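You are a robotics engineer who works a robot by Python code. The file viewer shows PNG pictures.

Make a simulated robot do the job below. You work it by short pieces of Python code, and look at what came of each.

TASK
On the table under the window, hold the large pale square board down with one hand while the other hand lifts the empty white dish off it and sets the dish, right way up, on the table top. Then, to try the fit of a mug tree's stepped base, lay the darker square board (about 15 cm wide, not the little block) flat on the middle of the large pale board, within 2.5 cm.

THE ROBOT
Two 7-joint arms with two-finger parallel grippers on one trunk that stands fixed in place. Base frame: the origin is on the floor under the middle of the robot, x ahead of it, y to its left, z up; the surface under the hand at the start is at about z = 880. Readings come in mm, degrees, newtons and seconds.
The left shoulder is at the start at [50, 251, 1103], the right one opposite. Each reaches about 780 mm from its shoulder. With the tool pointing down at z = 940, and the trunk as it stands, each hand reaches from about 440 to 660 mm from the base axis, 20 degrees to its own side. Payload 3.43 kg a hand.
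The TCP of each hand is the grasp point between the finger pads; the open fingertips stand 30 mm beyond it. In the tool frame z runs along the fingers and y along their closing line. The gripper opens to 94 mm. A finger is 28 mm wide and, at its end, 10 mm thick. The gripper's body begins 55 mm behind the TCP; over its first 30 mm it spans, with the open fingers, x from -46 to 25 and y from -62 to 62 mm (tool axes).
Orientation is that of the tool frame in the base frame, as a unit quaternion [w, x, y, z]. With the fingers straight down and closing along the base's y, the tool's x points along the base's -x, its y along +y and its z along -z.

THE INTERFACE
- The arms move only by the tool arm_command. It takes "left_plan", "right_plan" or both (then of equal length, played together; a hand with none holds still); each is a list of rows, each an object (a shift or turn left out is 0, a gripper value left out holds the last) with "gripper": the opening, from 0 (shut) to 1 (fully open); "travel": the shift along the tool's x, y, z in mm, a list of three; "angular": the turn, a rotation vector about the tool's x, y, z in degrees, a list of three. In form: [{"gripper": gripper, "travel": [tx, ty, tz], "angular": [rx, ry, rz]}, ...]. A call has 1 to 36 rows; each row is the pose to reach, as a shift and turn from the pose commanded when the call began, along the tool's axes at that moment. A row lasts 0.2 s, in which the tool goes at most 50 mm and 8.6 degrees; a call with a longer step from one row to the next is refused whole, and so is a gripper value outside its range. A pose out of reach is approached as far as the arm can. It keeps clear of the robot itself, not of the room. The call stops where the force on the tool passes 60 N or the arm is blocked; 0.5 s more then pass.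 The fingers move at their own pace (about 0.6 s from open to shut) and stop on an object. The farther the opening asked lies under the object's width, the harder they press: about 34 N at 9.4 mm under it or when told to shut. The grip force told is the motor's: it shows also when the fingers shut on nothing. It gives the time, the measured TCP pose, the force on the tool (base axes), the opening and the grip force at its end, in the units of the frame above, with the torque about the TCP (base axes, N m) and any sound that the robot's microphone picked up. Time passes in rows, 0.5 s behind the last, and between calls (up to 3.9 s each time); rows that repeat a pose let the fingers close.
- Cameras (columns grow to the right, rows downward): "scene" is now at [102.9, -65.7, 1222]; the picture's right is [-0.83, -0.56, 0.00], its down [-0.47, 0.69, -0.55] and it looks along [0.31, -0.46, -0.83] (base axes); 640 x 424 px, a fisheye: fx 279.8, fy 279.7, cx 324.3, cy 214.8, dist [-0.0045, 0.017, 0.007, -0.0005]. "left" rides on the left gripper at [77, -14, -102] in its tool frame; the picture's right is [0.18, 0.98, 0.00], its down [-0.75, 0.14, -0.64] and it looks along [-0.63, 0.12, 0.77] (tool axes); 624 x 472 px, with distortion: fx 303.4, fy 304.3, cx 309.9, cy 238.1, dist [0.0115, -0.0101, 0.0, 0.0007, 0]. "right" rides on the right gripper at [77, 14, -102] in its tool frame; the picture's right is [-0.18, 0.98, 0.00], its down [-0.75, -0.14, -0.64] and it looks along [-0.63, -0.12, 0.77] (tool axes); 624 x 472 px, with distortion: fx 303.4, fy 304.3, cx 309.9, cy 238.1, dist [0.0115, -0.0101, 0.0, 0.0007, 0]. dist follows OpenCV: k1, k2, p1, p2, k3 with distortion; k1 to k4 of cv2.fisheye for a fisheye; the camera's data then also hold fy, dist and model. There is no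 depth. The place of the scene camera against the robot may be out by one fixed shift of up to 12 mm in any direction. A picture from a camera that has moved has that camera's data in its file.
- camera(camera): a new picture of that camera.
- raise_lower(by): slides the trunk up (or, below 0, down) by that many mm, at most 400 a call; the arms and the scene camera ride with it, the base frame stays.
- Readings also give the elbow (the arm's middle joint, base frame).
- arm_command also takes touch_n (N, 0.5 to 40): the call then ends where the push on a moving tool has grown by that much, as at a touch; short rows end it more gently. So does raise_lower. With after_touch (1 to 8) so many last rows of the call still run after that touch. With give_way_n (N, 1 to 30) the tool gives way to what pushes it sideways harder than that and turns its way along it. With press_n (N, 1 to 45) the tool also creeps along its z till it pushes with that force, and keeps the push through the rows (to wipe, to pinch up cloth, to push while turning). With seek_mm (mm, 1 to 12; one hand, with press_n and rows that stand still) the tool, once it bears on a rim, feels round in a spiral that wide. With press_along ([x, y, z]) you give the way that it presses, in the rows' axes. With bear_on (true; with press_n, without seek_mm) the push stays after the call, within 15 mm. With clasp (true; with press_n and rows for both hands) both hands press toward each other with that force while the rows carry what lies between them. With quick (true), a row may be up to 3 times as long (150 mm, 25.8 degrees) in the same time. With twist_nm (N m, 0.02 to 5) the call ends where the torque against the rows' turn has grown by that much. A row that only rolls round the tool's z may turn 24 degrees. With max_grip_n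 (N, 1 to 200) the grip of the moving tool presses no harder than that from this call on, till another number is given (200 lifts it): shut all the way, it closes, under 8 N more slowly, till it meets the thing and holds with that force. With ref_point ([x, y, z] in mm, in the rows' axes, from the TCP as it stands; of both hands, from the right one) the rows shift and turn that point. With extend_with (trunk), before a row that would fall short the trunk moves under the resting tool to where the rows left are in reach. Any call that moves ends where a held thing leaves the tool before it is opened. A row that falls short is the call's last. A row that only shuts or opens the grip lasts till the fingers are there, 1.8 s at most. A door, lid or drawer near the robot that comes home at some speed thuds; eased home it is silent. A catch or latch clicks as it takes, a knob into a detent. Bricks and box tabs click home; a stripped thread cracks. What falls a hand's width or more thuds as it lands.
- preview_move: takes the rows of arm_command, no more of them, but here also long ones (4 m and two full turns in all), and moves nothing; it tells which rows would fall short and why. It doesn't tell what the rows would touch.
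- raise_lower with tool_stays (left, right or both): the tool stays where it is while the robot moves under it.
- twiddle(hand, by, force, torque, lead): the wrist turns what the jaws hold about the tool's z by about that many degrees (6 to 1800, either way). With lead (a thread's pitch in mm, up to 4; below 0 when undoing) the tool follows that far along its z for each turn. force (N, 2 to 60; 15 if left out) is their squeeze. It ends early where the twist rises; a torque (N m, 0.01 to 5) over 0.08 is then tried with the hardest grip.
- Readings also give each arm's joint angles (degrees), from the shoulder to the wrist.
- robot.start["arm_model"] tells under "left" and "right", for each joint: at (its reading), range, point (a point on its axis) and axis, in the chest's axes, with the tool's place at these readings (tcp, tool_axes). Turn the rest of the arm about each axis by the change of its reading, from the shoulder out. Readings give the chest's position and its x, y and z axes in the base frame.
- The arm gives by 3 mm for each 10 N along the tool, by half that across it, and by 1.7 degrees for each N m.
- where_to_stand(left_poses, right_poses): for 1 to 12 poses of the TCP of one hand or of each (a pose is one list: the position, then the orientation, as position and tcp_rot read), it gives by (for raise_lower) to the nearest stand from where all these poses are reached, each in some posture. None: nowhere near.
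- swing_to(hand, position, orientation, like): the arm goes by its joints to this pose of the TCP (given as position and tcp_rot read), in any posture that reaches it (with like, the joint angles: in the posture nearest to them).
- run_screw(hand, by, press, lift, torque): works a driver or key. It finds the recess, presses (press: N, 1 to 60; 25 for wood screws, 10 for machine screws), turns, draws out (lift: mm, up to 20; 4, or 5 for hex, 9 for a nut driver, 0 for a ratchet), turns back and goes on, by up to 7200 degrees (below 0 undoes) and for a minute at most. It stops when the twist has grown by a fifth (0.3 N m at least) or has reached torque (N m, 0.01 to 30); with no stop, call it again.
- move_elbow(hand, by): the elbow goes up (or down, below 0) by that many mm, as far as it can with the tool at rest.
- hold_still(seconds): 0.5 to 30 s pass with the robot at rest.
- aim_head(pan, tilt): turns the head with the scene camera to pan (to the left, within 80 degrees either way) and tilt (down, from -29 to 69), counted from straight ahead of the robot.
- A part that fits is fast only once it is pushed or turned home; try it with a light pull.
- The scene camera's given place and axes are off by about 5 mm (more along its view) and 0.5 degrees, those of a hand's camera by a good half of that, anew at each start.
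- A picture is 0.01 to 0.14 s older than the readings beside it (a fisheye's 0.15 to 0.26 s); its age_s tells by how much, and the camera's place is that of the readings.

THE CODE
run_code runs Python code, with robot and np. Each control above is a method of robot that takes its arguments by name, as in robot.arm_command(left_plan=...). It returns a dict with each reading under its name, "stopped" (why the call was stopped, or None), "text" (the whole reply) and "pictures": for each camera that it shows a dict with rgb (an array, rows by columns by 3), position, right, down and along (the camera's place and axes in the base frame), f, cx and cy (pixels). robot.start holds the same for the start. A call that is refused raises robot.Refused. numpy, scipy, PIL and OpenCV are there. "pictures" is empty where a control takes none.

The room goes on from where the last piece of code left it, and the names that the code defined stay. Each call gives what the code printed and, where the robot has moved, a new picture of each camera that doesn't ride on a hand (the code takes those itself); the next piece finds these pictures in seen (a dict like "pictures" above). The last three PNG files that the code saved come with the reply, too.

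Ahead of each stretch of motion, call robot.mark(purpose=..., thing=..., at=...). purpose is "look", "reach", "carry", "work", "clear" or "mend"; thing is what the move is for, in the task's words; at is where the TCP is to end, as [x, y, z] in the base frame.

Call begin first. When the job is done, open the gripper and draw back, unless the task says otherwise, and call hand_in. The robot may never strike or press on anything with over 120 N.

Request:
begin()

```text
The code runs in /workdir/runs/start0.
clock: 0.0
left_position: [400.5, -49.6, 1135.3]
left_tcp_rot: [0.0, 0.0, 1.0, 0.0]
left_contact_force: [-0.3, 0.5, -0.5]
left_ft_torque: [-0.01, 0.0, 0.0]
left_gripper_width: 94.2
left_grip_force: 0.0
left_joint angles: [111.8, -4.7, -74.0, 66.4, -74.6, 110.9, -103.0]
left_elbow: [318.9, 207.9, 1216.8]
right_position: [225.1, -334.6, 1178.9]
right_tcp_rot: [0.001, 0.0, 1.0, 0.0]
right_contact_force: [0.2, 0.7, 0.2]
right_ft_torque: [0.0, 0.02, -0.01]
right_gripper_width: 93.9
right_grip_force: 0.1
right_joint angles: [14.4, 117.5, 32.5, 119.7, -39.3, 111.2, -135.4]
right_elbow: [27.7, -510.8, 1250.7]
trunk travel left (down, up): [-318.0, 113.0]
chest position: [0.9, -0.4, 1102.4]
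chest axes: [[1.0, 0.0, 0.0], [0.0, 1.0, 0.0], [0.0, 0.0, 1.0]]
head pan, tilt: [-55.9, 56.3]
at 0 s; pictures: scene
```

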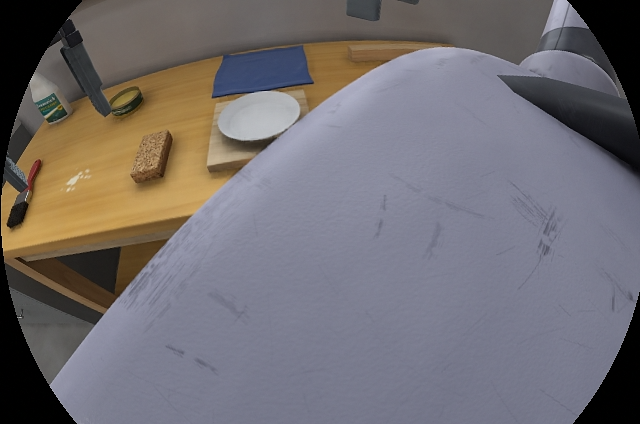

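```python
from PIL import Image
import cv2
print(robot.start.keys())
print(robot.start['arm_model'])
def save(p,name,s=1):
    im=Image.fromarray(p['rgb'])
    if s!=1: im=im.resize((int(im.width*s),int(im.height*s)),Image.LANCZOS)
    im.save(name)
P0={}
for c in ['scene','left','right']:
    r=robot.camera(camera=c)
    P0[c]=r['pictures'][c]
    print({k:v for k,v in P0[c].items() if k!='rgb'})
    save(P0[c],c+'0.png',2)
```

```text
dict_keys(['stopped', 'text', 'clock', 'left_position', 'left_tcp_rot', 'left_contact_force', 'left_ft_torque', 'left_gripper_width', 'left_grip_force', 'left_joint angles', 'left_elbow', 'right_position', 'right_tcp_rot', 'right_contact_force', 'right_ft_torque', 'right_gripper_width', 'right_grip_force', 'right_joint angles', 'right_elbow', 'trunk travel left (down, up)', 'chest position', 'chest axes', 'head pan, tilt', 'pictures', 'arm_model'])
{'left': {'at': [111.82, -4.7, -73.99, 66.39, -74.57, 110.86, -102.97], 'range': [[-66.0, 170.0], [-23.0, 147.0], [-147.0, 147.0], [2.0, 144.0], [-164.0, 164.0], [-115.0, 115.0], [-172.0, 172.0]], 'point': [[50.0, 186.7, 0.0], [50.0, 251.1, 0.0], [132.6, 243.8, 33.1], [321.8, 207.6, 114.8], [359.5, 129.8, 152.6], [400.6, -48.5, 222.3], [400.6, -48.5, 167.3]], 'axis': [[0.0, -1.0, 0.0], [-0.3717, 0.0, 0.9283], [-0.9252, 0.082, -0.3705], [0.3363, -0.2749, -0.9007], [-0.2096, 0.9106, -0.3561], [0.9745, 0.2243, 0.0], [0.0, 0.0, 1.0]], 'slides': [False, False, False, False, False, False, False], 'tcp': [400.6, -48.5, 32.3], 'tool_axes': [[-1.0, 0.0001, 0.0], [0.0001, 1.0, 0.0], [0.0, 0.0, -1.0]]}, 'right': {'at': [14.36, 117.54, 32.54, 119.65, -39.32, 111.19, -135.38], 'range': [[-66.0, 170.0], [-23.0, 147.0], [-147.0, 147.0], [2.0, 144.0], [-164.0, 164.0], [-115.0, 115.0], [-172.0, 172.0]], 'point':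 [[50.0, -186.7, 0.0], [50.0, -251.1, 0.0], [39.8, -330.3, 40.0], [29.8, -510.0, 146.7], [95.9, -462.6, 194.5], [225.9, -334.4, 265.3], [225.9, -334.4, 210.3]], 'axis': [[0.0, -1.0, 0.0], [-0.9687, 0.0, -0.2481], [-0.1147, -0.8867, 0.4479], [-0.7065, 0.3898, 0.5907], [0.6637, 0.6548, 0.3616], [-0.7023, 0.7118, 0.0], [0.0002, 0.0002, -1.0]], 'slides': [False, False, False, False, False, False, False], 'tcp': [225.9, -334.4, 75.3], 'tool_axes': [[-1.0, 0.0001, -0.0002], [0.0001, 1.0, 0.0002], [0.0002, 0.0002, -1.0]]}}
{'position': array([ 102.9,  -65.7, 1222. ]), 'right': array([-0.8277, -0.5612,  0.    ]), 'down': array([-0.4669,  0.6886, -0.5548]), 'along': array([ 0.3114, -0.4592, -0.832 ]), 'f': 279.8, 'cx': 324.3, 'cy': 214.8, 'fy': 279.7, 'dist': array([-0.0045,  0.017 ,  0.007 , -0.0005]), 'model': 'fisheye', 'age_s': 0.224}
{'position': array([ 323.5,  -63. , 1235.9]), 'right': array([-1.841e-01,  9.829e-01, -1.000e-04]), 'down': array([0.7527, 0.1411, 0.6431]), 'along': array([ 0.6322,  0.1183, -0.7658]), 'f': 303.4, 'cx': 309.9, 'cy': 238.1, 'fy': 304.3, 'dist': array([ 0.0115, -0.0101,  0.    ,  0.0007,  0.    ]), 'model': 'radial', 'age_s': 0.044}
{'position': array([ 150.7, -319.8, 1279.6]), 'right': array([ 1.832e-01,  9.831e-01, -1.000e-04]), 'down': array([ 0.7541, -0.1404,  0.6416]), 'along': array([ 0.6308, -0.1176, -0.767 ]), 'f': 303.4, 'cx': 309.9, 'cy': 238.1, 'fy': 304.3, 'dist': array([ 0.0115, -0.0101,  0.    ,  0.0007,  0.    ]), 'model': 'radial', 'age_s': 0.033}
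at 0 s; pictures: scene0.png, left0.png, right0.png
```

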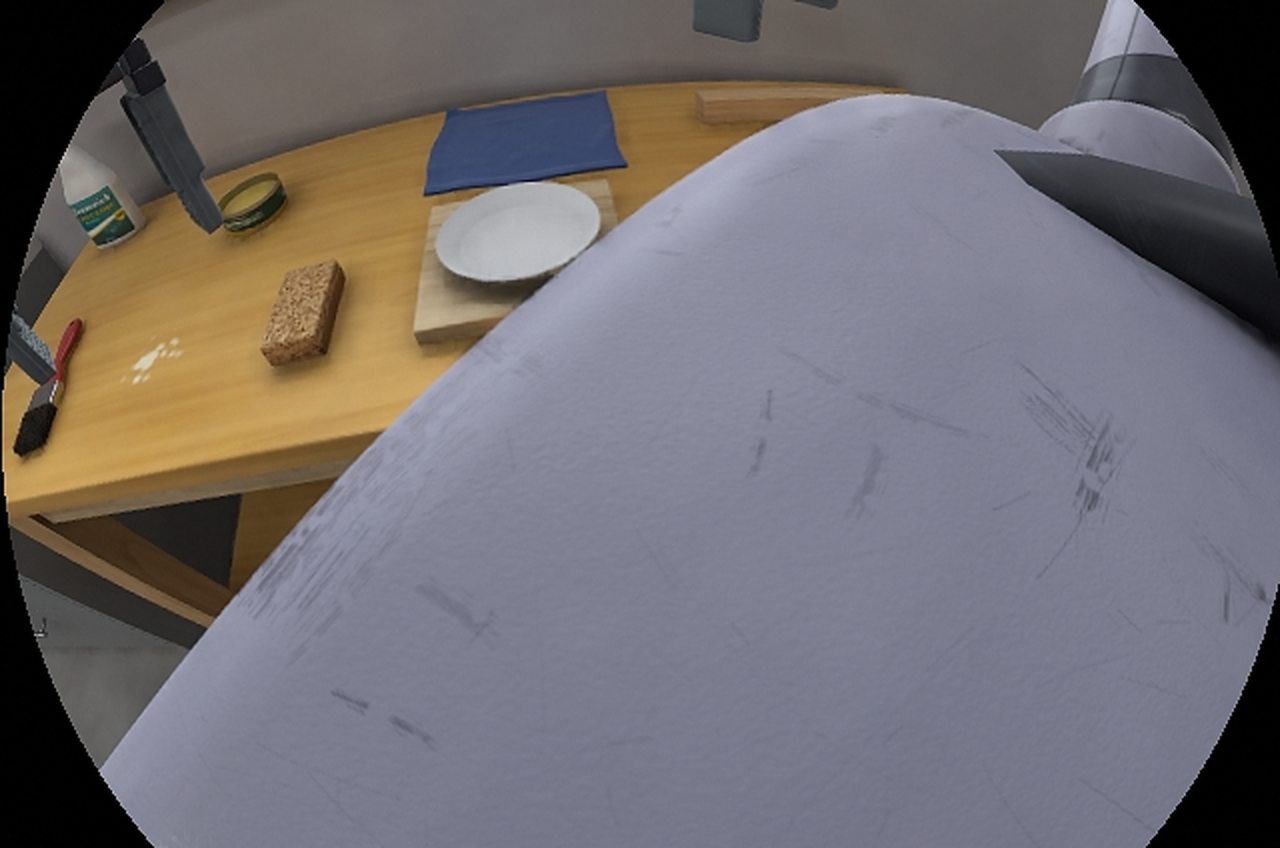

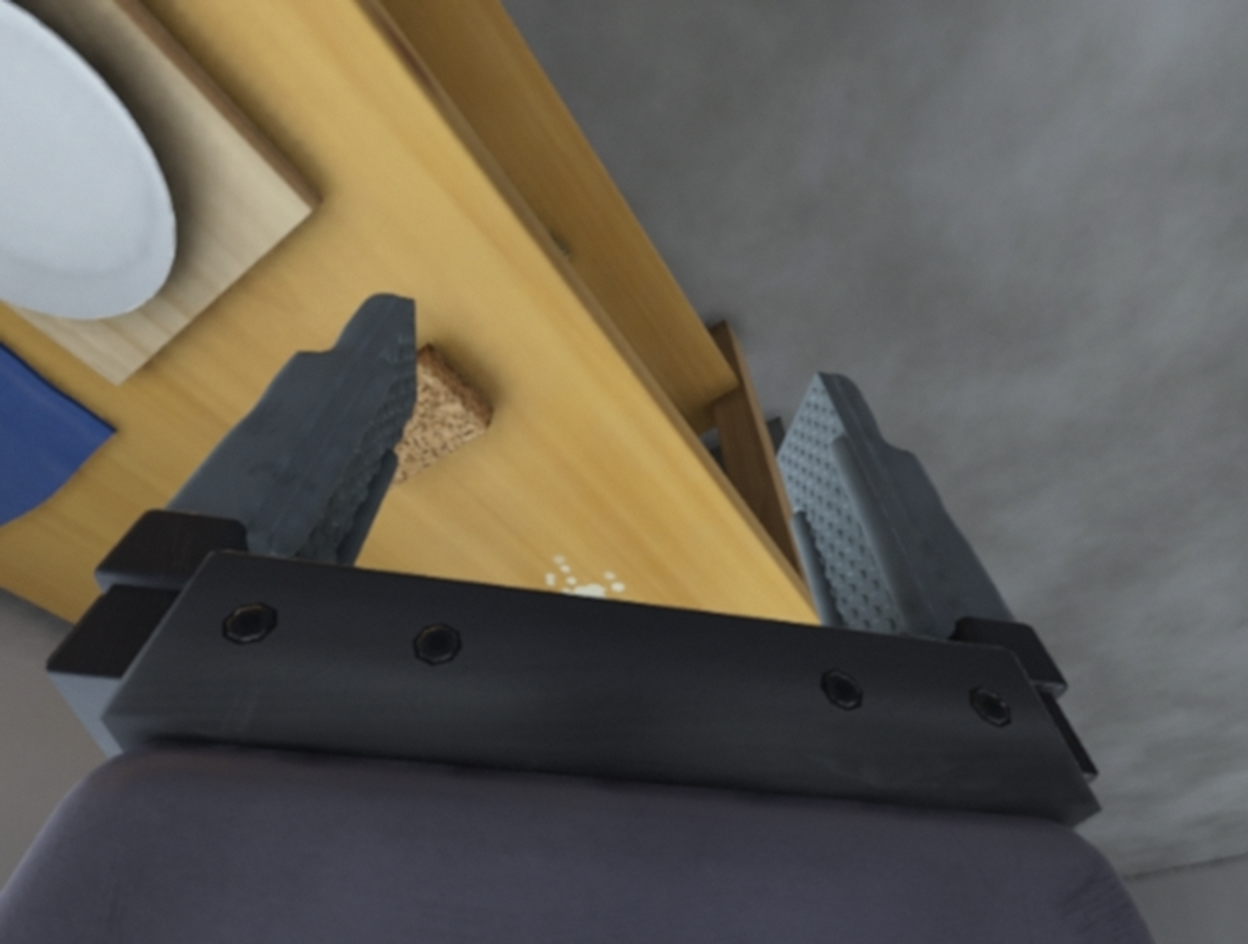

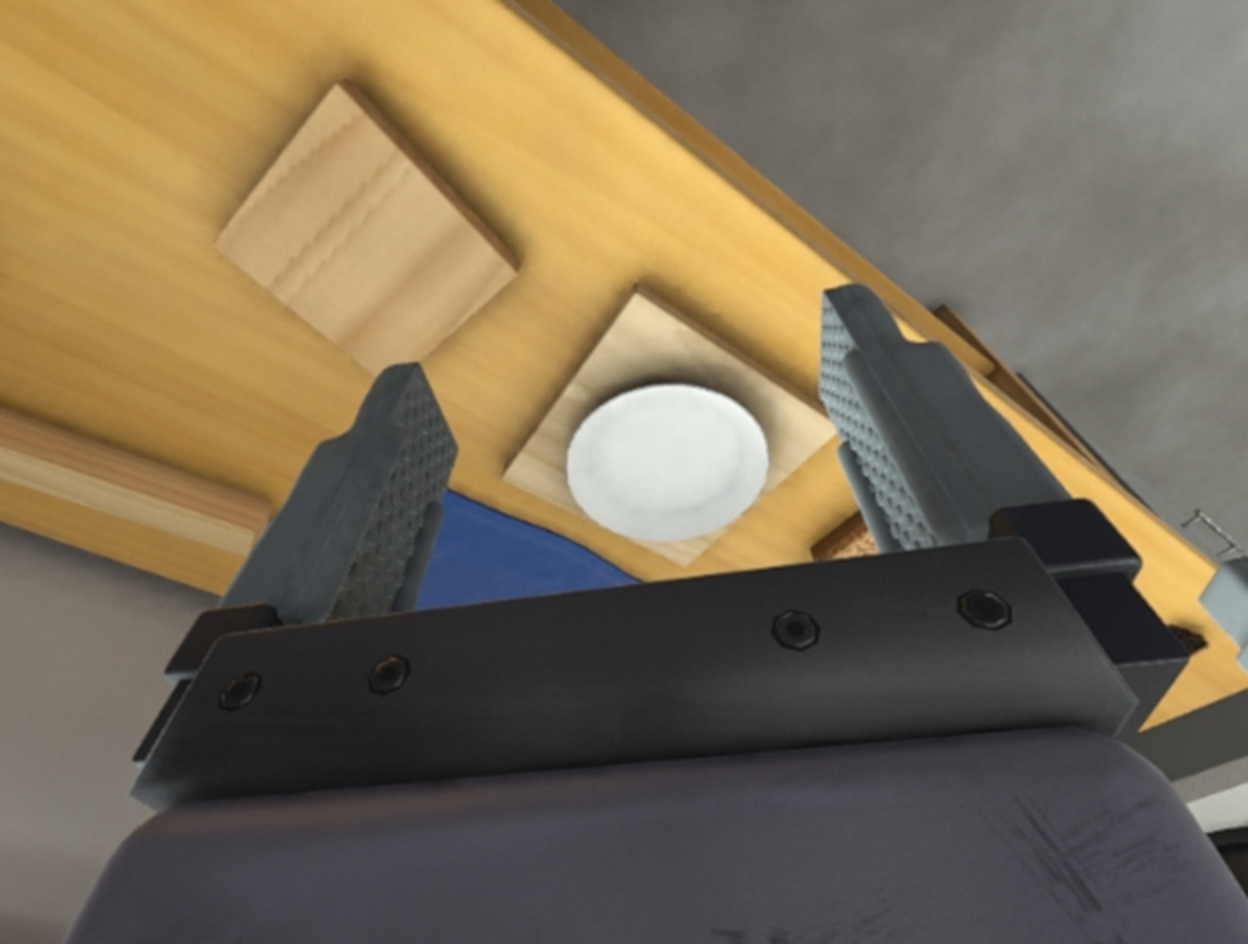

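```python
from scipy.spatial.transform import Rotation as Rot
from scipy.optimize import least_squares
np.set_printoptions(precision=1,suppress=True)
def KD(p):
    return np.array([[p['f'],0,p['cx']],[0,p['fy'],p['cy']],[0,0,1.]]),np.array(p['dist'],float)
def Rc(p): return np.array([p['right'],p['down'],p['along']],float).T
def ray(p,uv):
    K,D=KD(p); a=np.array(uv,float).reshape(-1,1,2)
    n=(cv2.fisheye.undistortPoints(a,K,D) if p['model']=='fisheye' else cv2.undistortPoints(a,K,D)).reshape(-1,2)
    d=np.c_[n,np.ones(len(n))]@Rc(p).T
    d/=np.linalg.norm(d,axis=1)[:,None]
    return d if len(d)>1 else d[0]
def onz(p,uv,z):
    d=ray(p,uv); o=np.array(p['position'])
    return o+d*((z-o[2])/d[...,2])[...,None]
def proj(p,X):
    K,D=KD(p); X=np.array(X,float).reshape(-1,3)
    c=(X-p['position'])@Rc(p)
    if p['model']=='fisheye':
        r=np.hypot(c[:,0],c[:,1]); th=np.arctan2(r,c[:,2])
        td=th*(1+D[0]*th**2+D[1]*th**4+D[2]*th**6+D[3]*th**8)
        return np.c_[K[0,0]*td*c[:,0]/(r+1e-9)+K[0,2],K[1,1]*td*c[:,1]/(r+1e-9)+K[1,2]]
    z=np.where(c[:,2]>1,c[:,2],np.nan)
    x=c[:,0]/z;y=c[:,1]/z;r2=x*x+y*y
    r2=np.where(r2<2.5,r2,np.nan)
    k=1+D[0]*r2+D[1]*r2**2+D[4]*r2**3
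    xd=x*k+2*D[2]*x*y+D[3]*(r2+2*x*x); yd=y*k+D[2]*(r2+2*y*y)+2*D[3]*x*y
    return np.c_[K[0,0]*xd+K[0,2],K[1,1]*yd+K[1,2]]
def tri(obs):
    A=np.zeros((3,3));b=np.zeros(3)
    for p,uv in obs:
        d=ray(p,uv);M=np.eye(3)-np.outer(d,d);A+=M;b+=M@p['position']
    X=np.linalg.solve(A,b)
    return X,[float(np.linalg.norm(np.cross(X-p['position'],ray(p,uv)))) for p,uv in obs]
def top(p,z,x0=-200,x1=800,y0=-800,y1=250,s=1.0,grid=100):
    # picture: up = +x, left = +y
    xs=x1-np.arange(int((x1-x0)*s))/s; ys=y1-np.arange(int((y1-y0)*s))/s
    Y,X=np.meshgrid(ys,xs)
    uv=np.nan_to_num(proj(p,np.c_[X.ravel(),Y.ravel(),np.full(X.size,z)]),nan=-5).astype(np.float32)
    im=cv2.remap(p['rgb'],uv[:,0].reshape(X.shape),uv[:,1].reshape(X.shape),cv2.INTER_CUBIC)
    im=np.ascontiguousarray(im)
    if grid:
        for x in range(int(np.ceil(x0/grid))*grid,x1,grid):
            cv2.line(im,(0,int((x1-x)*s)),(im.shape[1],int((x1-x)*s)),(0,255,255),1); cv2.putText(im,str(x),(2,int((x1-x)*s)-2),0,0.45,(255,0,0),1)
        for y in range(int(np.ceil(y0/grid))*grid,y1,grid):
            cv2.line(im,(int((y1-y)*s),0),(int((y1-y)*s),im.shape[0]),(0,255,255),1); cv2.putText(im,str(y),(int((y1-y)*s)+2,12),0,0.45,(255,0,0),1)
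    return im
S,L,R=P0['scene'],P0['left'],P0['right']
h=lambda u,v:((u+.5)/2-.5,(v+.5)/2-.5)
print('pale near-left',tri([(S,h(415,332)),(L,h(313,210))]))
print('pale far-left',tri([(S,h(432,207)),(L,h(118,384)),(R,h(686,566))]))
print('pale far-right',tri([(S,h(608,180)),(R,h(503,478))]))
for c in P0: Image.fromarray(top(P0[c],880)).save('top_'+c+'.png')
```

```text
pale near-left (array([ 455.6, -214.8,  887.9]), [5.030273486305084, 5.030273486304913])
pale far-left (array([ 575.4, -339.7,  906.9]), [6.6484773409776095, 5.192611567310765, 3.0283977198404766])
pale far-right (array([ 427. , -464.2,  920.8]), [2.8467562888652993, 2.8467562888654276])
at 0 s; pictures: top_scene.png, top_left.png, top_right.png
```

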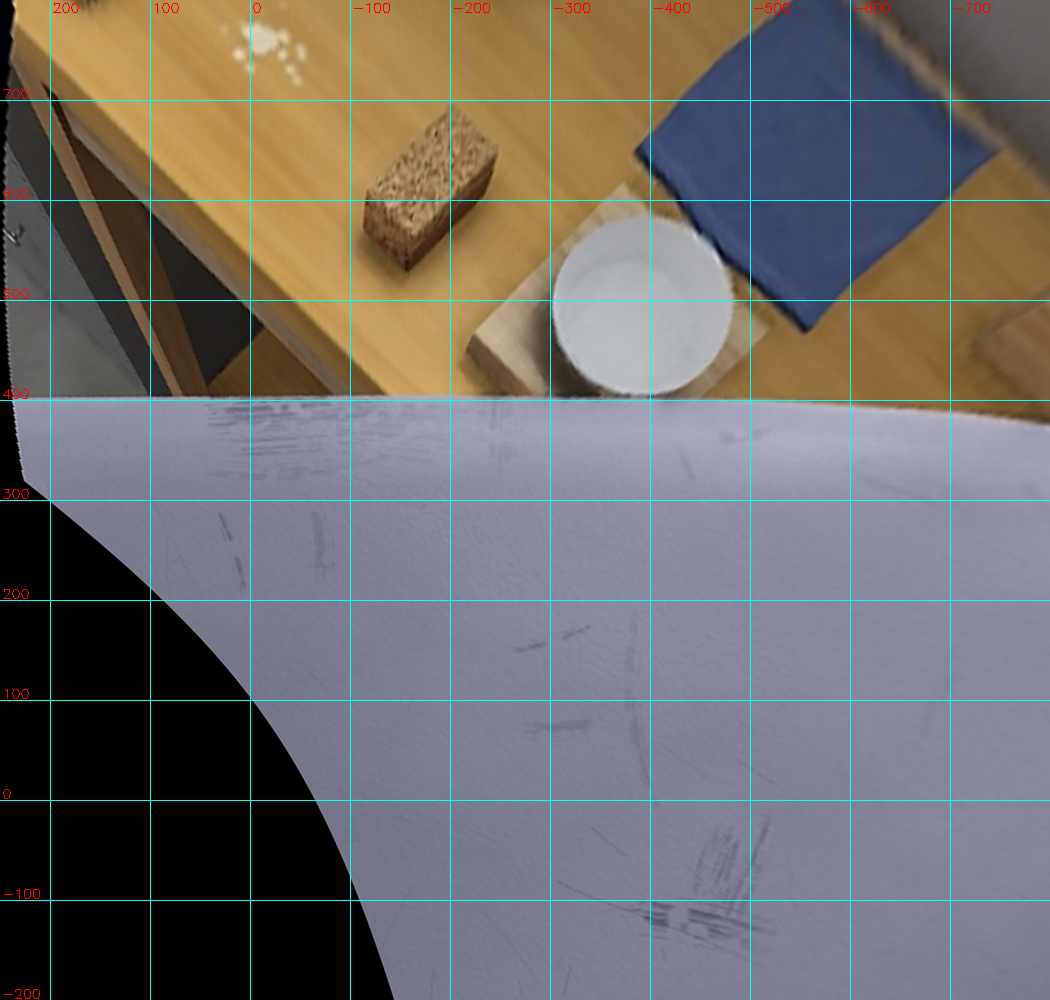

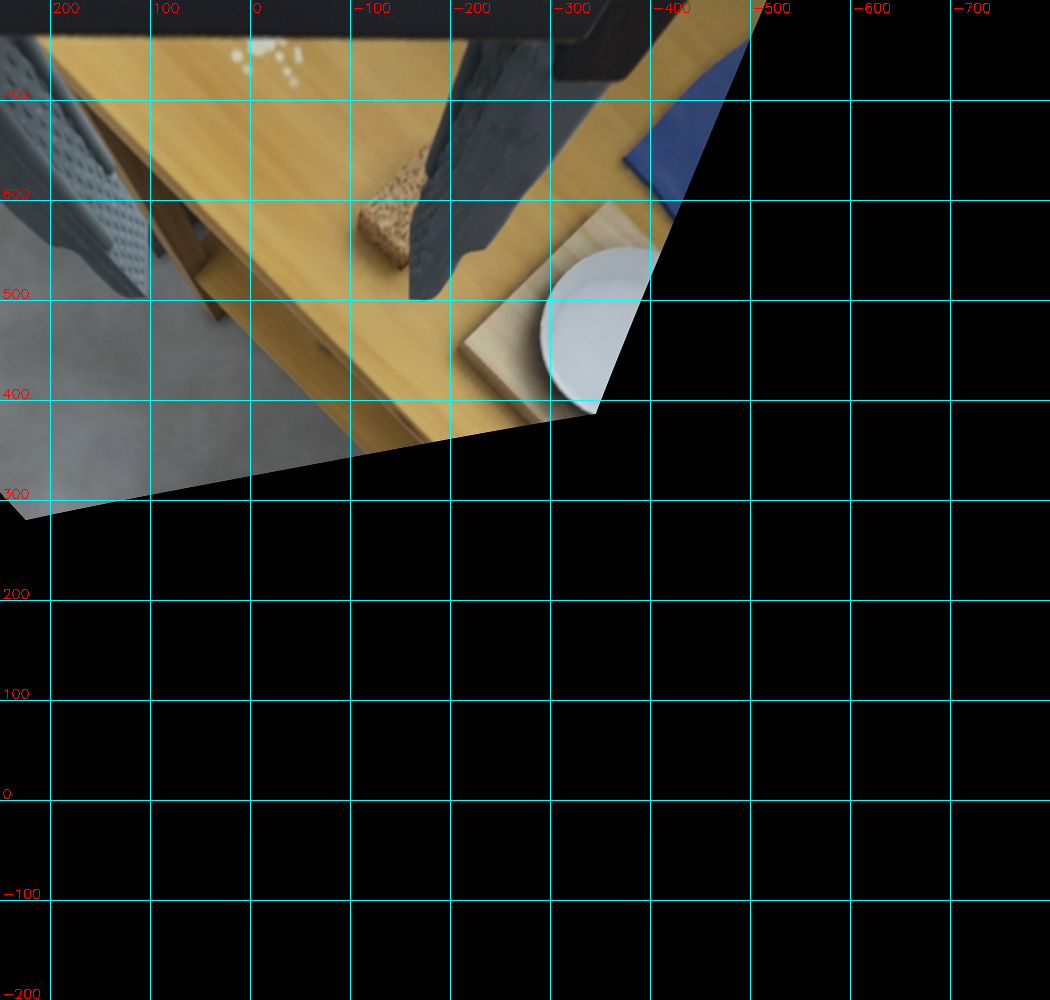

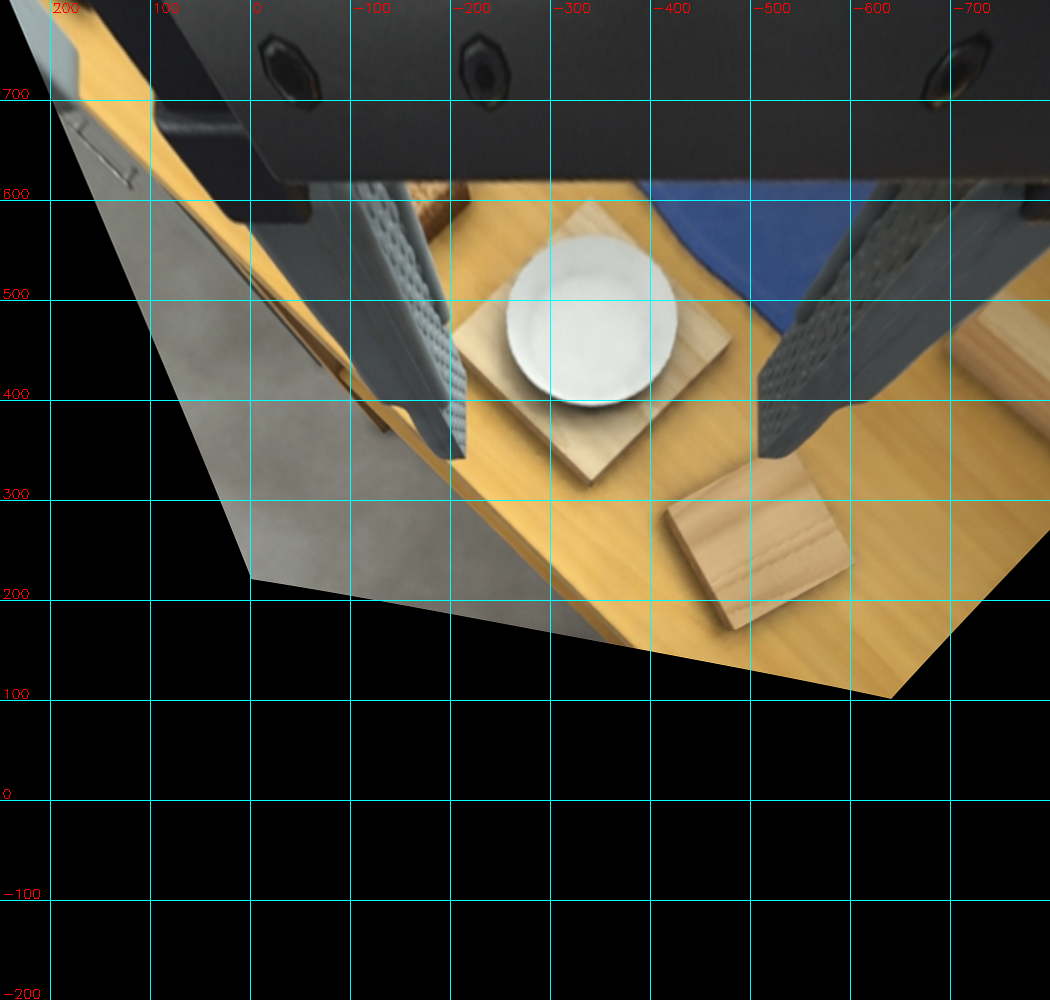

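```python
def crop(p,u0,v0,u1,v1,s,name,pts=None,step=10):
    im=cv2.resize(p['rgb'][v0:v1,u0:u1],None,fx=s,fy=s,interpolation=cv2.INTER_CUBIC).copy()
    for u in range((u0//step+1)*step,u1,step):
        x=int((u-u0+.5)*s); cv2.line(im,(x,0),(x,8),(255,0,0),1)
        if u%(2*step)==0: cv2.putText(im,str(u),(x-12,20),0,0.4,(255,0,0),1)
    for v in range((v0//step+1)*step,v1,step):
        y=int((v-v0+.5)*s); cv2.line(im,(0,y),(8,y),(255,0,0),1)
        if v%(2*step)==0: cv2.putText(im,str(v),(10,y+4),0,0.4,(255,0,0),1)
    if pts is not None:
        for q in pts:
            if np.isfinite(q).all(): cv2.circle(im,(int((q[0]-u0+.5)*s),int((q[1]-v0+.5)*s)),2,(255,0,255),-1)
    Image.fromarray(im).save(name)
def avg(c,n=6):
    ps=[robot.camera(camera=c)['pictures'][c] for i in range(n)]
    p=dict(ps[-1]); p['rgb']=np.mean([q['rgb'] for q in ps],0).round().astype(np.uint8); return p
S,L,R=avg('scene'),avg('left'),avg('right')
crop(R,90,20,440,300,4,'a.png')
crop(L,0,0,260,280,4,'b.png')
crop(S,190,30,350,190,7,'c.png')
```

```text
at 0 s; pictures: a.png, b.png, c.png
```

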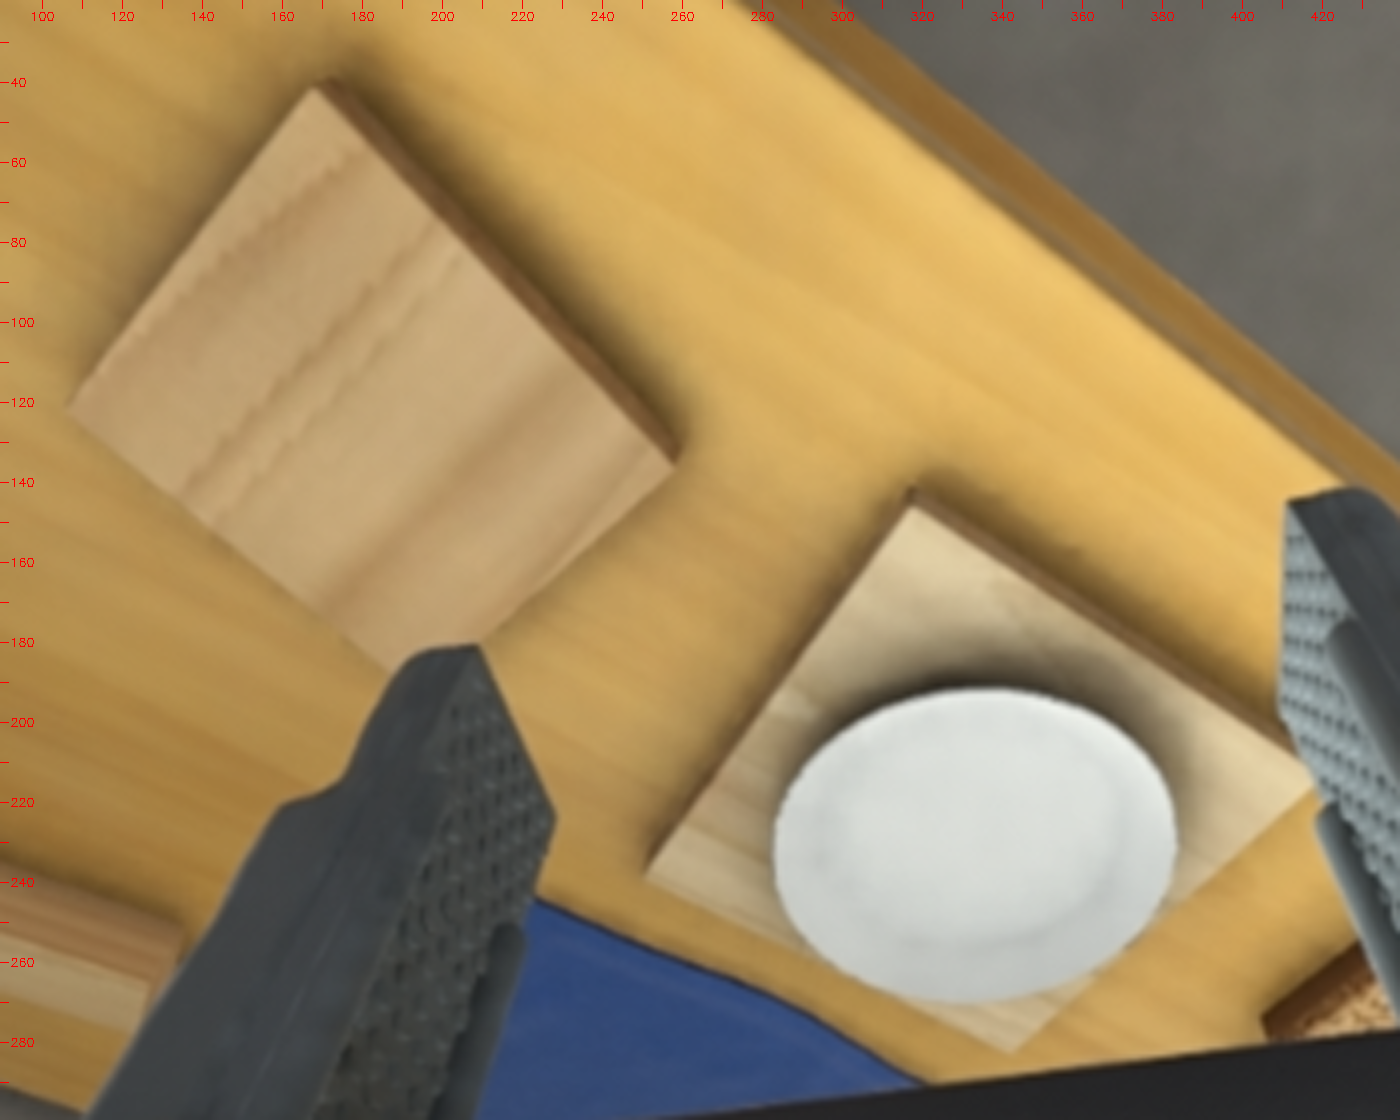

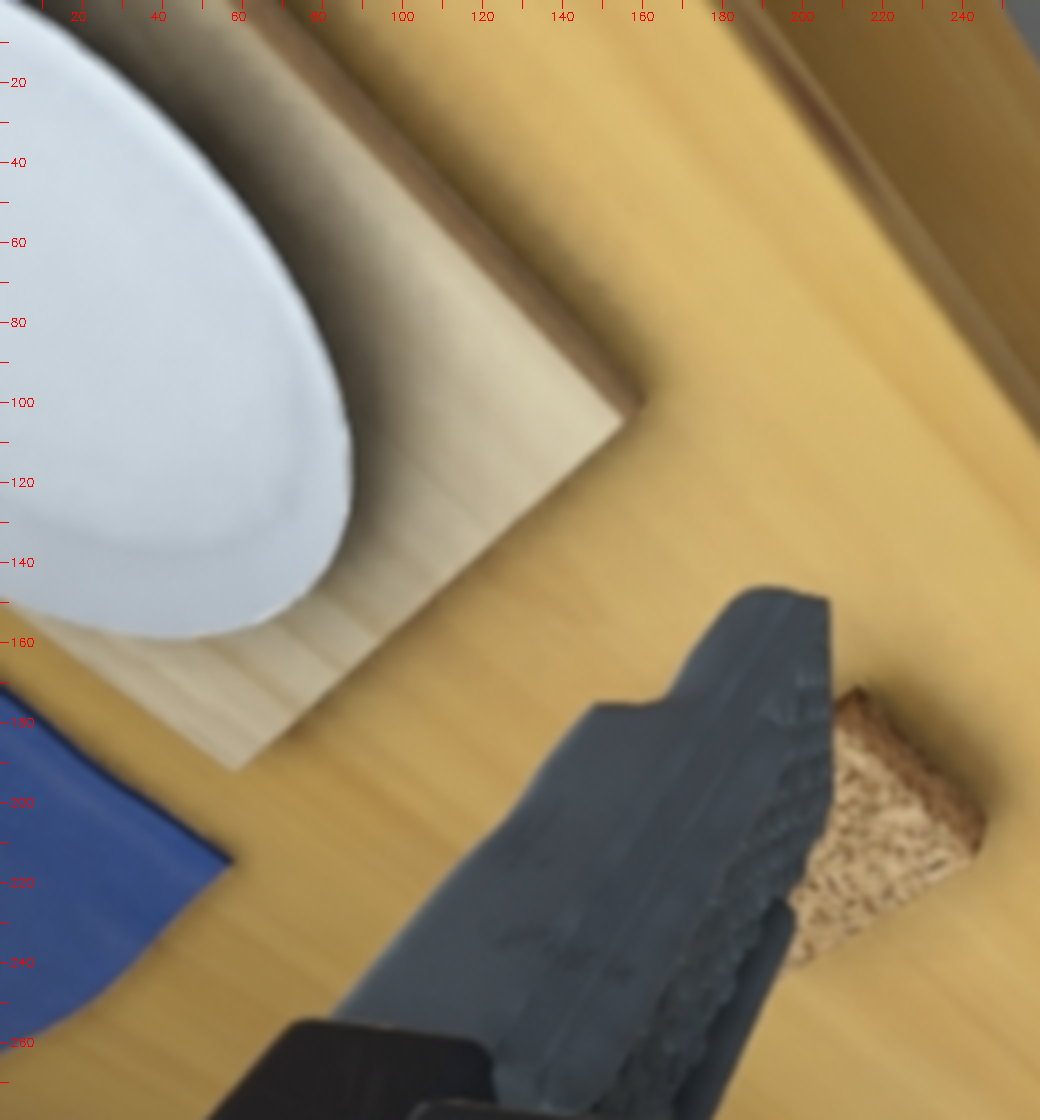

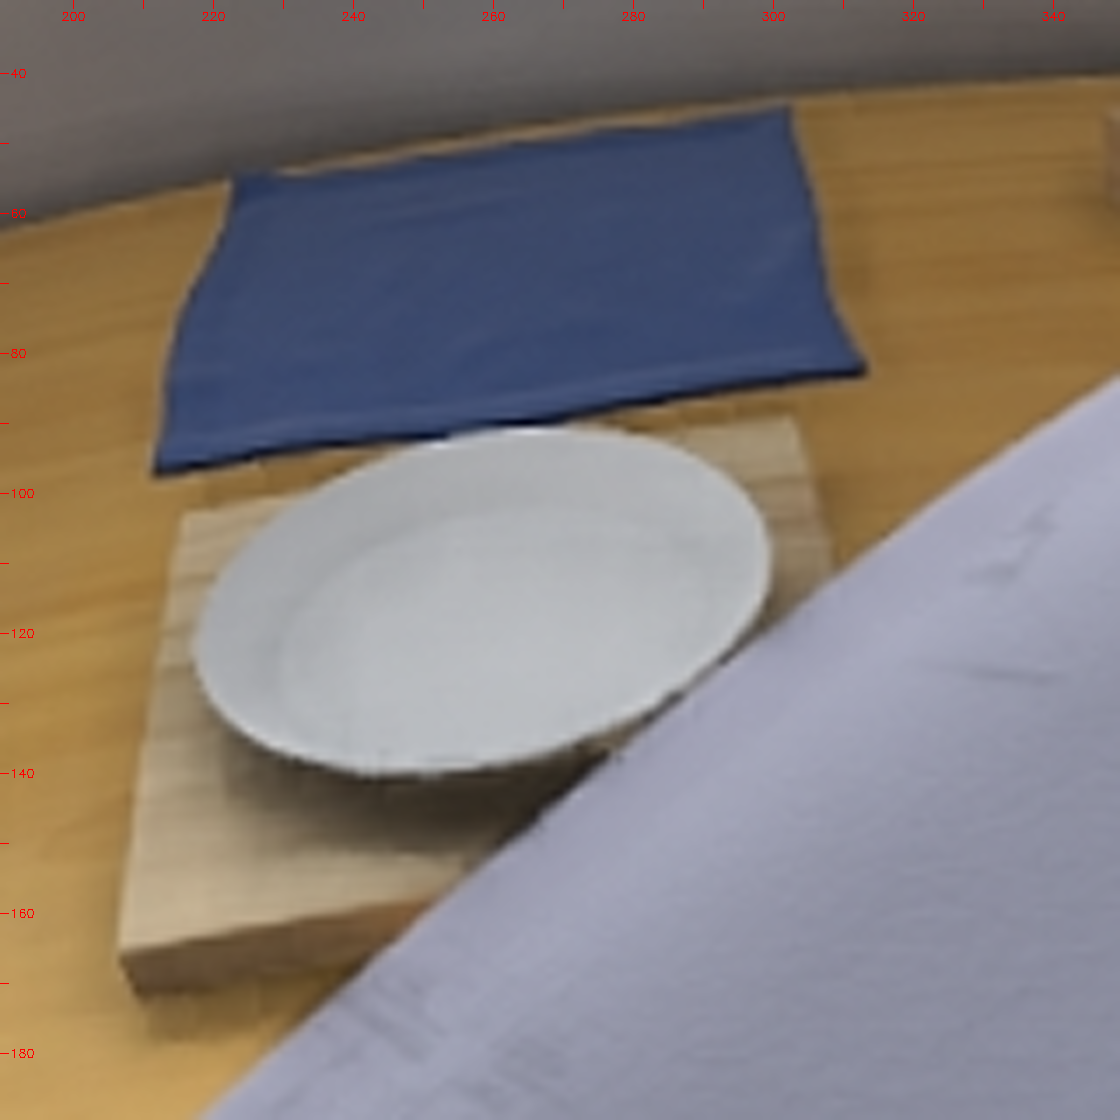

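```python
cR=lambda x,y:((x)/4+90-.5,(y)/4+20-.5)
cL=lambda x,y:((x)/4-.5,(y)/4-.5)
cS=lambda x,y:((x)/7+190-.5,(y)/7+30-.5)
def adj(p,e):
    q=dict(p); q['position']=np.array(p['position'])+e[:3]
    M=Rot.from_rotvec(np.radians(e[3:6])).as_matrix()
    for k in ['right','down','along']: q[k]=M@np.array(p[k])
    return q
def sq(cx,cy,yaw,w,z):
    a=np.radians(yaw+np.arange(4)*90); return np.c_[cx+w/2**.5*np.cos(a),cy+w/2**.5*np.sin(a),np.full(4,z)]
# corner idx: 0 = +x, 1=+y, 2=-x, 3=-y
obs=[('R',0,1,cR(1012,1053)),('R',2,1,cR(912,503)),('R',3,1,cR(645,877)),
     ('L',0,1,cL(235,772)),('L',1,1,cL(626,421)),('L',1,0,cL(646,403)),
     ('S',0,1,cS(183,513)),('S',1,1,cS(119,952)),('S',1,0,cS(140,997)),('S',3,1,cS(795,417)),('R',2,0,cR(912,487)),('R',1,1,cR(1322,778))]
rim={'R':[cR(*q) for q in [(773,850),(800,770),(880,708),(985,687),(1090,712),(1155,770),(1177,840),(1150,920),(1070,980),(965,1002),(860,978),(795,920)]],
     'L':[cL(*q) for q in [(30,5),(130,82),(220,172),(295,282),(342,390),(354,480),(335,560),(280,615),(180,639),(80,627)]],
     'S':[cS(*q) for q in [(192,650),(225,565),(320,488),(440,440),(550,427),(660,440),(740,480),(773,550),(745,630),(660,705),(540,757),(410,776),(300,760),(220,712)]]}
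tie=[[('L',cL(236,860)),('S',cS(152,476))]]
cams={'S':S,'L':L,'R':R}
def res(v):
    C={k:adj(cams[k],v[10+6*i:16+6*i]) for i,k in enumerate('SLR')}
    r=[]
    for k,i,t,uv in obs:
        r+=list((proj(C[k],sq(v[0],v[1],v[2],v[3],v[4] if t else v[5])[i])[0]-uv)/0.6)
    for k in rim:
        X=onz(C[k],rim[k],v[9]); r+=list((np.hypot(X[:,0]-v[6],X[:,1]-v[7])-v[8])/1.0)
    for t in tie: r+=list(tri([(C[k],uv) for k,uv in t])[1])
    r+=list(v[10:13]/7)+list(v[13:16]/.4)+list(v[16:19]/2)+list(v[19:22]/.25)+list(v[22:25]/2)+list(v[25:28]/.25)
    return np.array(r)
v0=np.r_[445,-340,0,190,900,880,445,-340,75,925,np.zeros(18)]
f=least_squares(res,v0); v=f.x
cov=np.linalg.inv(f.jac.T@f.jac)
print(v[:10]);print(np.sqrt(np.diag(cov))[:10]);print(v[10:].reshape(3,6)); print(f.cost, res(v))
C0={k:adj(cams[k],v[10+6*i:16+6*i]) for i,k in enumerate('SLR')}
for z in [v[5]+18]:
    X=onz(C0['R'],[cR(315,88),cR(675,465),cR(66,410)],z); print(X,np.linalg.norm(X[1]-X[0]),np.linalg.norm(X[2]-X[0]))
print(onz(C0['R'],[cR(340,78),cR(684,445)],v[5]))
```

```text
[ 450.2 -341.5   -0.1  193.   896.9  881.2  450.3 -341.4   78.   917.6]
[3.1 2.6 0.2 2.2 4.7 5.  3.1 2.6 0.9 4.4]
[[ 9.2  4.4 -4.5  0.5  0.2 -0. ]
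 [-0.5 -0.3 -1.   0.1  0.1  0.3]
 [-0.3 -0.1  1.3 -0.1 -0.1 -0.2]]
10.226835253804818 [-0.5  0.4  0.6  0.9 -0.5 -0.4  0.7  0.5 -0.8 -0.4  0.1 -0.2  0.2  0.7
 -0.3  0.3 -0.6 -0.2  0.5 -0.5  0.2 -0.4 -0.3 -0.4 -0.3  0.3  0.3 -0.1
 -0.6 -1.  -0.3  0.6 -0.1 -0.2 -0.2 -0.9  0.4 -0.1  0.2 -0.2  0.  -0.1
  0.  -0.1 -0.1  0.4  0.7  0.5 -0.4  0.3 -0.3  0.4  1.  -0.1 -0.6 -0.1
  0.7  0.7 -0.2 -0.3  0.   0.   1.3  0.6 -0.6  1.3  0.4 -0.  -0.2 -0.2
 -0.5  0.3  0.6  1.  -0.1 -0.   0.7 -0.6 -0.4 -0.9]
[[ 169.7 -478.   899.2]
 [ 285.4 -413.8  899.2]
 [ 233.6 -594.9  899.2]] 132.3338462857074 133.22039162269155
[[ 169.8 -477.5  881.2]
 [ 285.9 -413.3  881.2]]
at 0 s; pictures: none, as the robot has not moved
```

```python
Image.fromarray(top(C0['R'],881,x0=-50,x1=700,y0=-1150,y1=-100)).save('a.png')
Image.fromarray(top(C0['S'],881,x0=200,x1=1300,y0=-1200,y1=350,s=0.8)).save('b.png')
inner={'R':[cR(*q) for q in [(818,850),(840,895),(900,932),(970,942),(1050,922),(1105,875),(1122,815)]],
 'L':[cL(*q) for q in [(50,528),(150,548),(240,535),(290,495),(303,430)]],
 'S':[cS(*q) for q in [(275,660),(305,590),(400,530),(520,505),(630,515),(695,560),(705,600)]]}
def r2(w):
    r=[]
    for k in inner:
        X=onz(C0[k],inner[k],w[1]); r+=list(np.hypot(X[:,0]-v[6],X[:,1]-v[7])-w[0])
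    return r
g=least_squares(r2,[55,902]);print(g.x,np.array(r2(g.x)))
print('edge R',onz(C0['R'],[cR(730,0),cR(1000,220),cR(1340,482)],881))
print('edge L',onz(C0['L'],[cL(708,0),cL(870,220),cL(1040,445),h(805,610)],881))
def enh(p,lo,hi):
    q=dict(p); q['rgb']=np.clip((p['rgb'].astype(float)-lo)*255/(hi-lo),0,255).astype(np.uint8); return q
crop(enh(R,0,160),60,130,600,420,2.5,'c.png',step=20)
```

```text
[ 59.  902.9] [ 2.5  1.9 -1.1 -2.5 -2.1 -0.7  0.1  1.4 -1.  -1.  -0.  -0.7  0.3  2.4
  0.9 -1.1  0.5  0.6 -0.3]
edge R [[ 173.1 -366.6  881. ]
 [ 239.1 -302.1  881. ]
 [ 339.5 -199.2  881. ]]
edge L [[ 357.3 -180.9  881. ]
 [ 394.8 -144.5  881. ]
 [ 441.3  -97.8  881. ]
 [ 739.4  191.9  881. ]]
at 0 s; pictures: a.png, b.png, c.png
```

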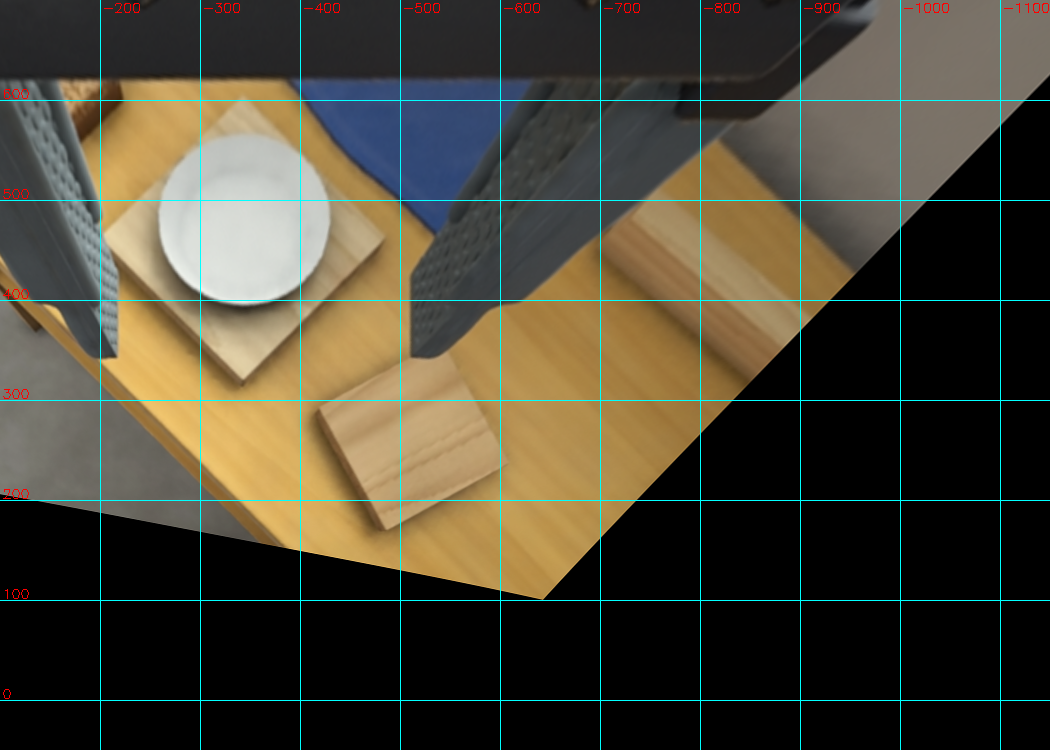

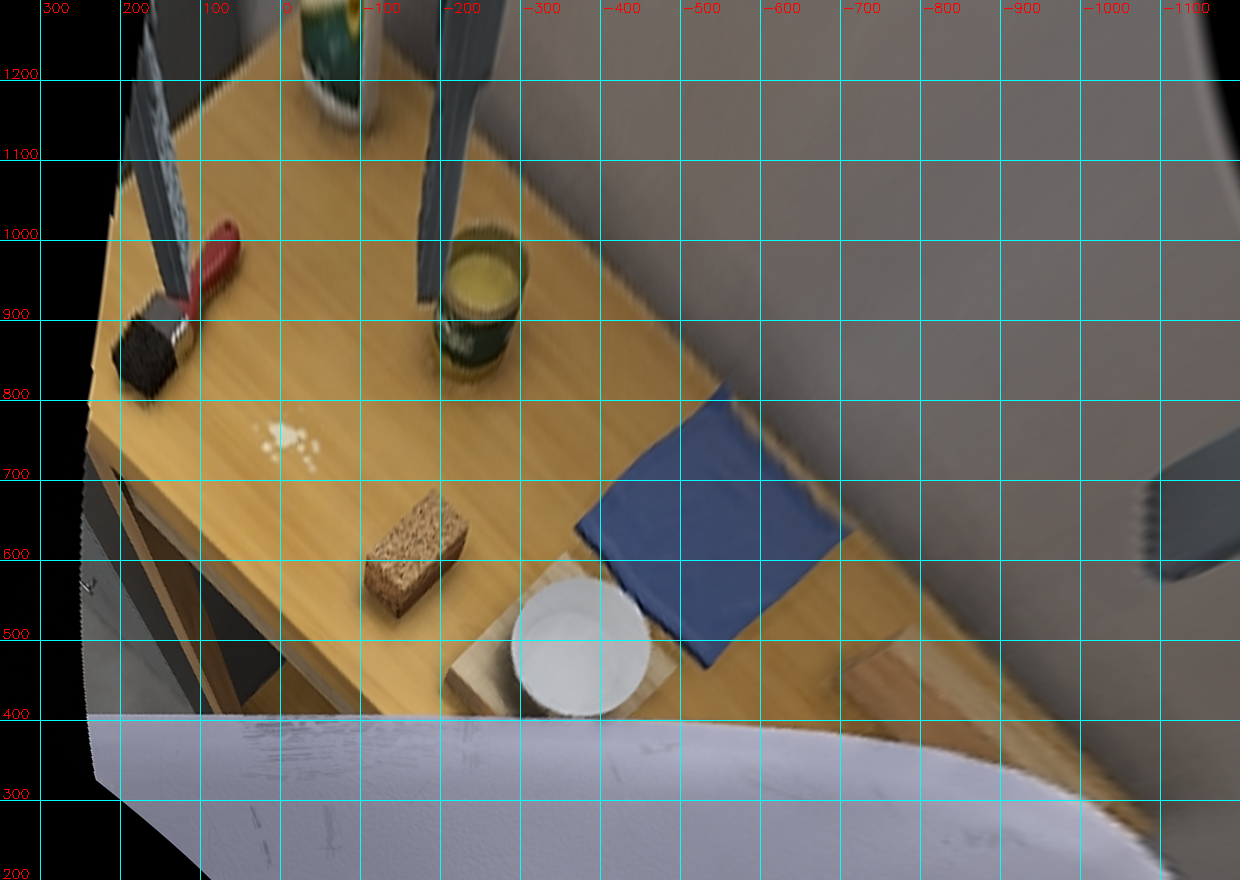

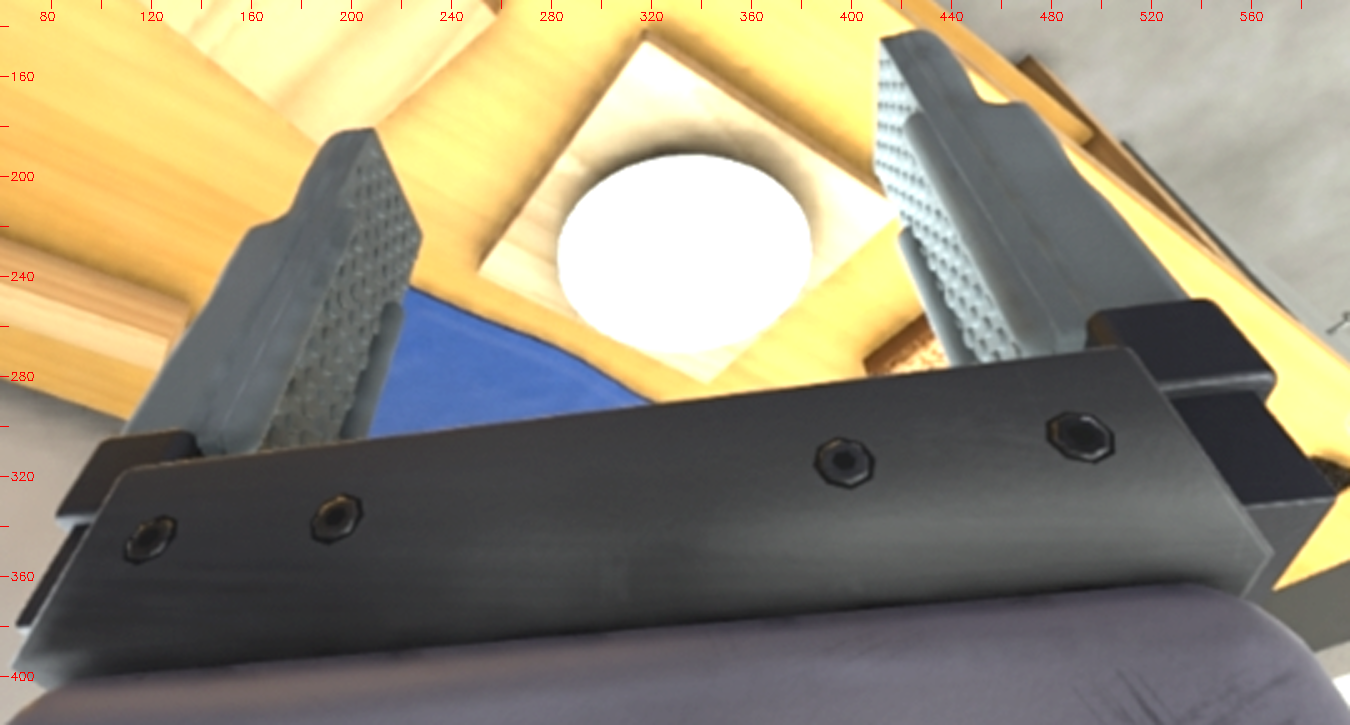

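```python
def q2R(q): return Rot.from_quat([q[1],q[2],q[3],q[0]]).as_matrix()
def R2q(M):
    x=Rot.from_matrix(M).as_quat(); return [float(x[3]),float(x[0]),float(x[1]),float(x[2])]
st=robot.start
def toolplane(p,pos,M,xp,name,s=6):
    ys=np.arange(-90,90,1/s); zs=np.arange(45,-90,-1/s)
    Y,Z=np.meshgrid(ys,zs)
    X=np.c_[np.full(Y.size,xp),Y.ravel(),Z.ravel()]@M.T+pos
    uv=np.nan_to_num(proj(p,X),nan=-5).astype(np.float32)
    im=np.ascontiguousarray(cv2.remap(enh(p,0,170)['rgb'],uv[:,0].reshape(Y.shape),uv[:,1].reshape(Y.shape),cv2.INTER_CUBIC))
    for y in range(-80,90,10):
        cv2.line(im,(int((y+90)*s),0),(int((y+90)*s),im.shape[0]),(0,200,200),1);cv2.putText(im,str(y),(int((y+90)*s),12),0,.4,(255,0,0))
    for z in range(-80,45,10):
        cv2.line(im,(0,int((45-z)*s)),(im.shape[1],int((45-z)*s)),(0,200,200),1);cv2.putText(im,str(z),(0,int((45-z)*s)),0,.4,(255,0,0))
    Image.fromarray(im).save(name)
toolplane(R,np.array(st['right_position']),q2R(st['right_tcp_rot']),14,'a.png')
toolplane(L,np.array(st['left_position']),q2R(st['left_tcp_rot']),14,'b.png')
AM=st['arm_model']
def fk(hand,q,chest=np.array([0.9,-0.4,1102.4])):
    m=AM[hand]; Rr=np.eye(3); t=np.zeros(3); pts=[]
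    for i in range(7):
        p=np.array(m['point'][i]); a=np.array(m['axis'][i]); a/=np.linalg.norm(a)
        pts.append(Rr@p+t+chest)
        Ri=cv2.Rodrigues(a*np.radians(q[i]-m['at'][i]))[0]
        t=Rr@(p-Ri@p)+t; Rr=Rr@Ri
    return Rr@np.array(m['tcp'])+t+chest, Rr@np.array(m['tool_axes']).T, np.array(pts)
print(fk('right',st['right_joint angles']))
import inspect
print([a for a in dir(robot) if not a.startswith('_')])
```

```text
(array([ 226.6, -334.8, 1177.5]), array([[-1., -0., -0.],
       [-0.,  1.,  0.],
       [ 0.,  0., -1.]]), array([[  50.9, -187.1, 1102.4],
       [  50.9, -251.5, 1102.4],
       [  40.7, -330.7, 1142.3],
       [  30.7, -510.5, 1248.9],
       [  96.7, -463.1, 1296.7],
       [ 226.7, -334.9, 1367.5],
       [ 226.7, -334.8, 1312.5]]))
['Refused', 'start']
at 0 s; pictures: a.png, b.png
```

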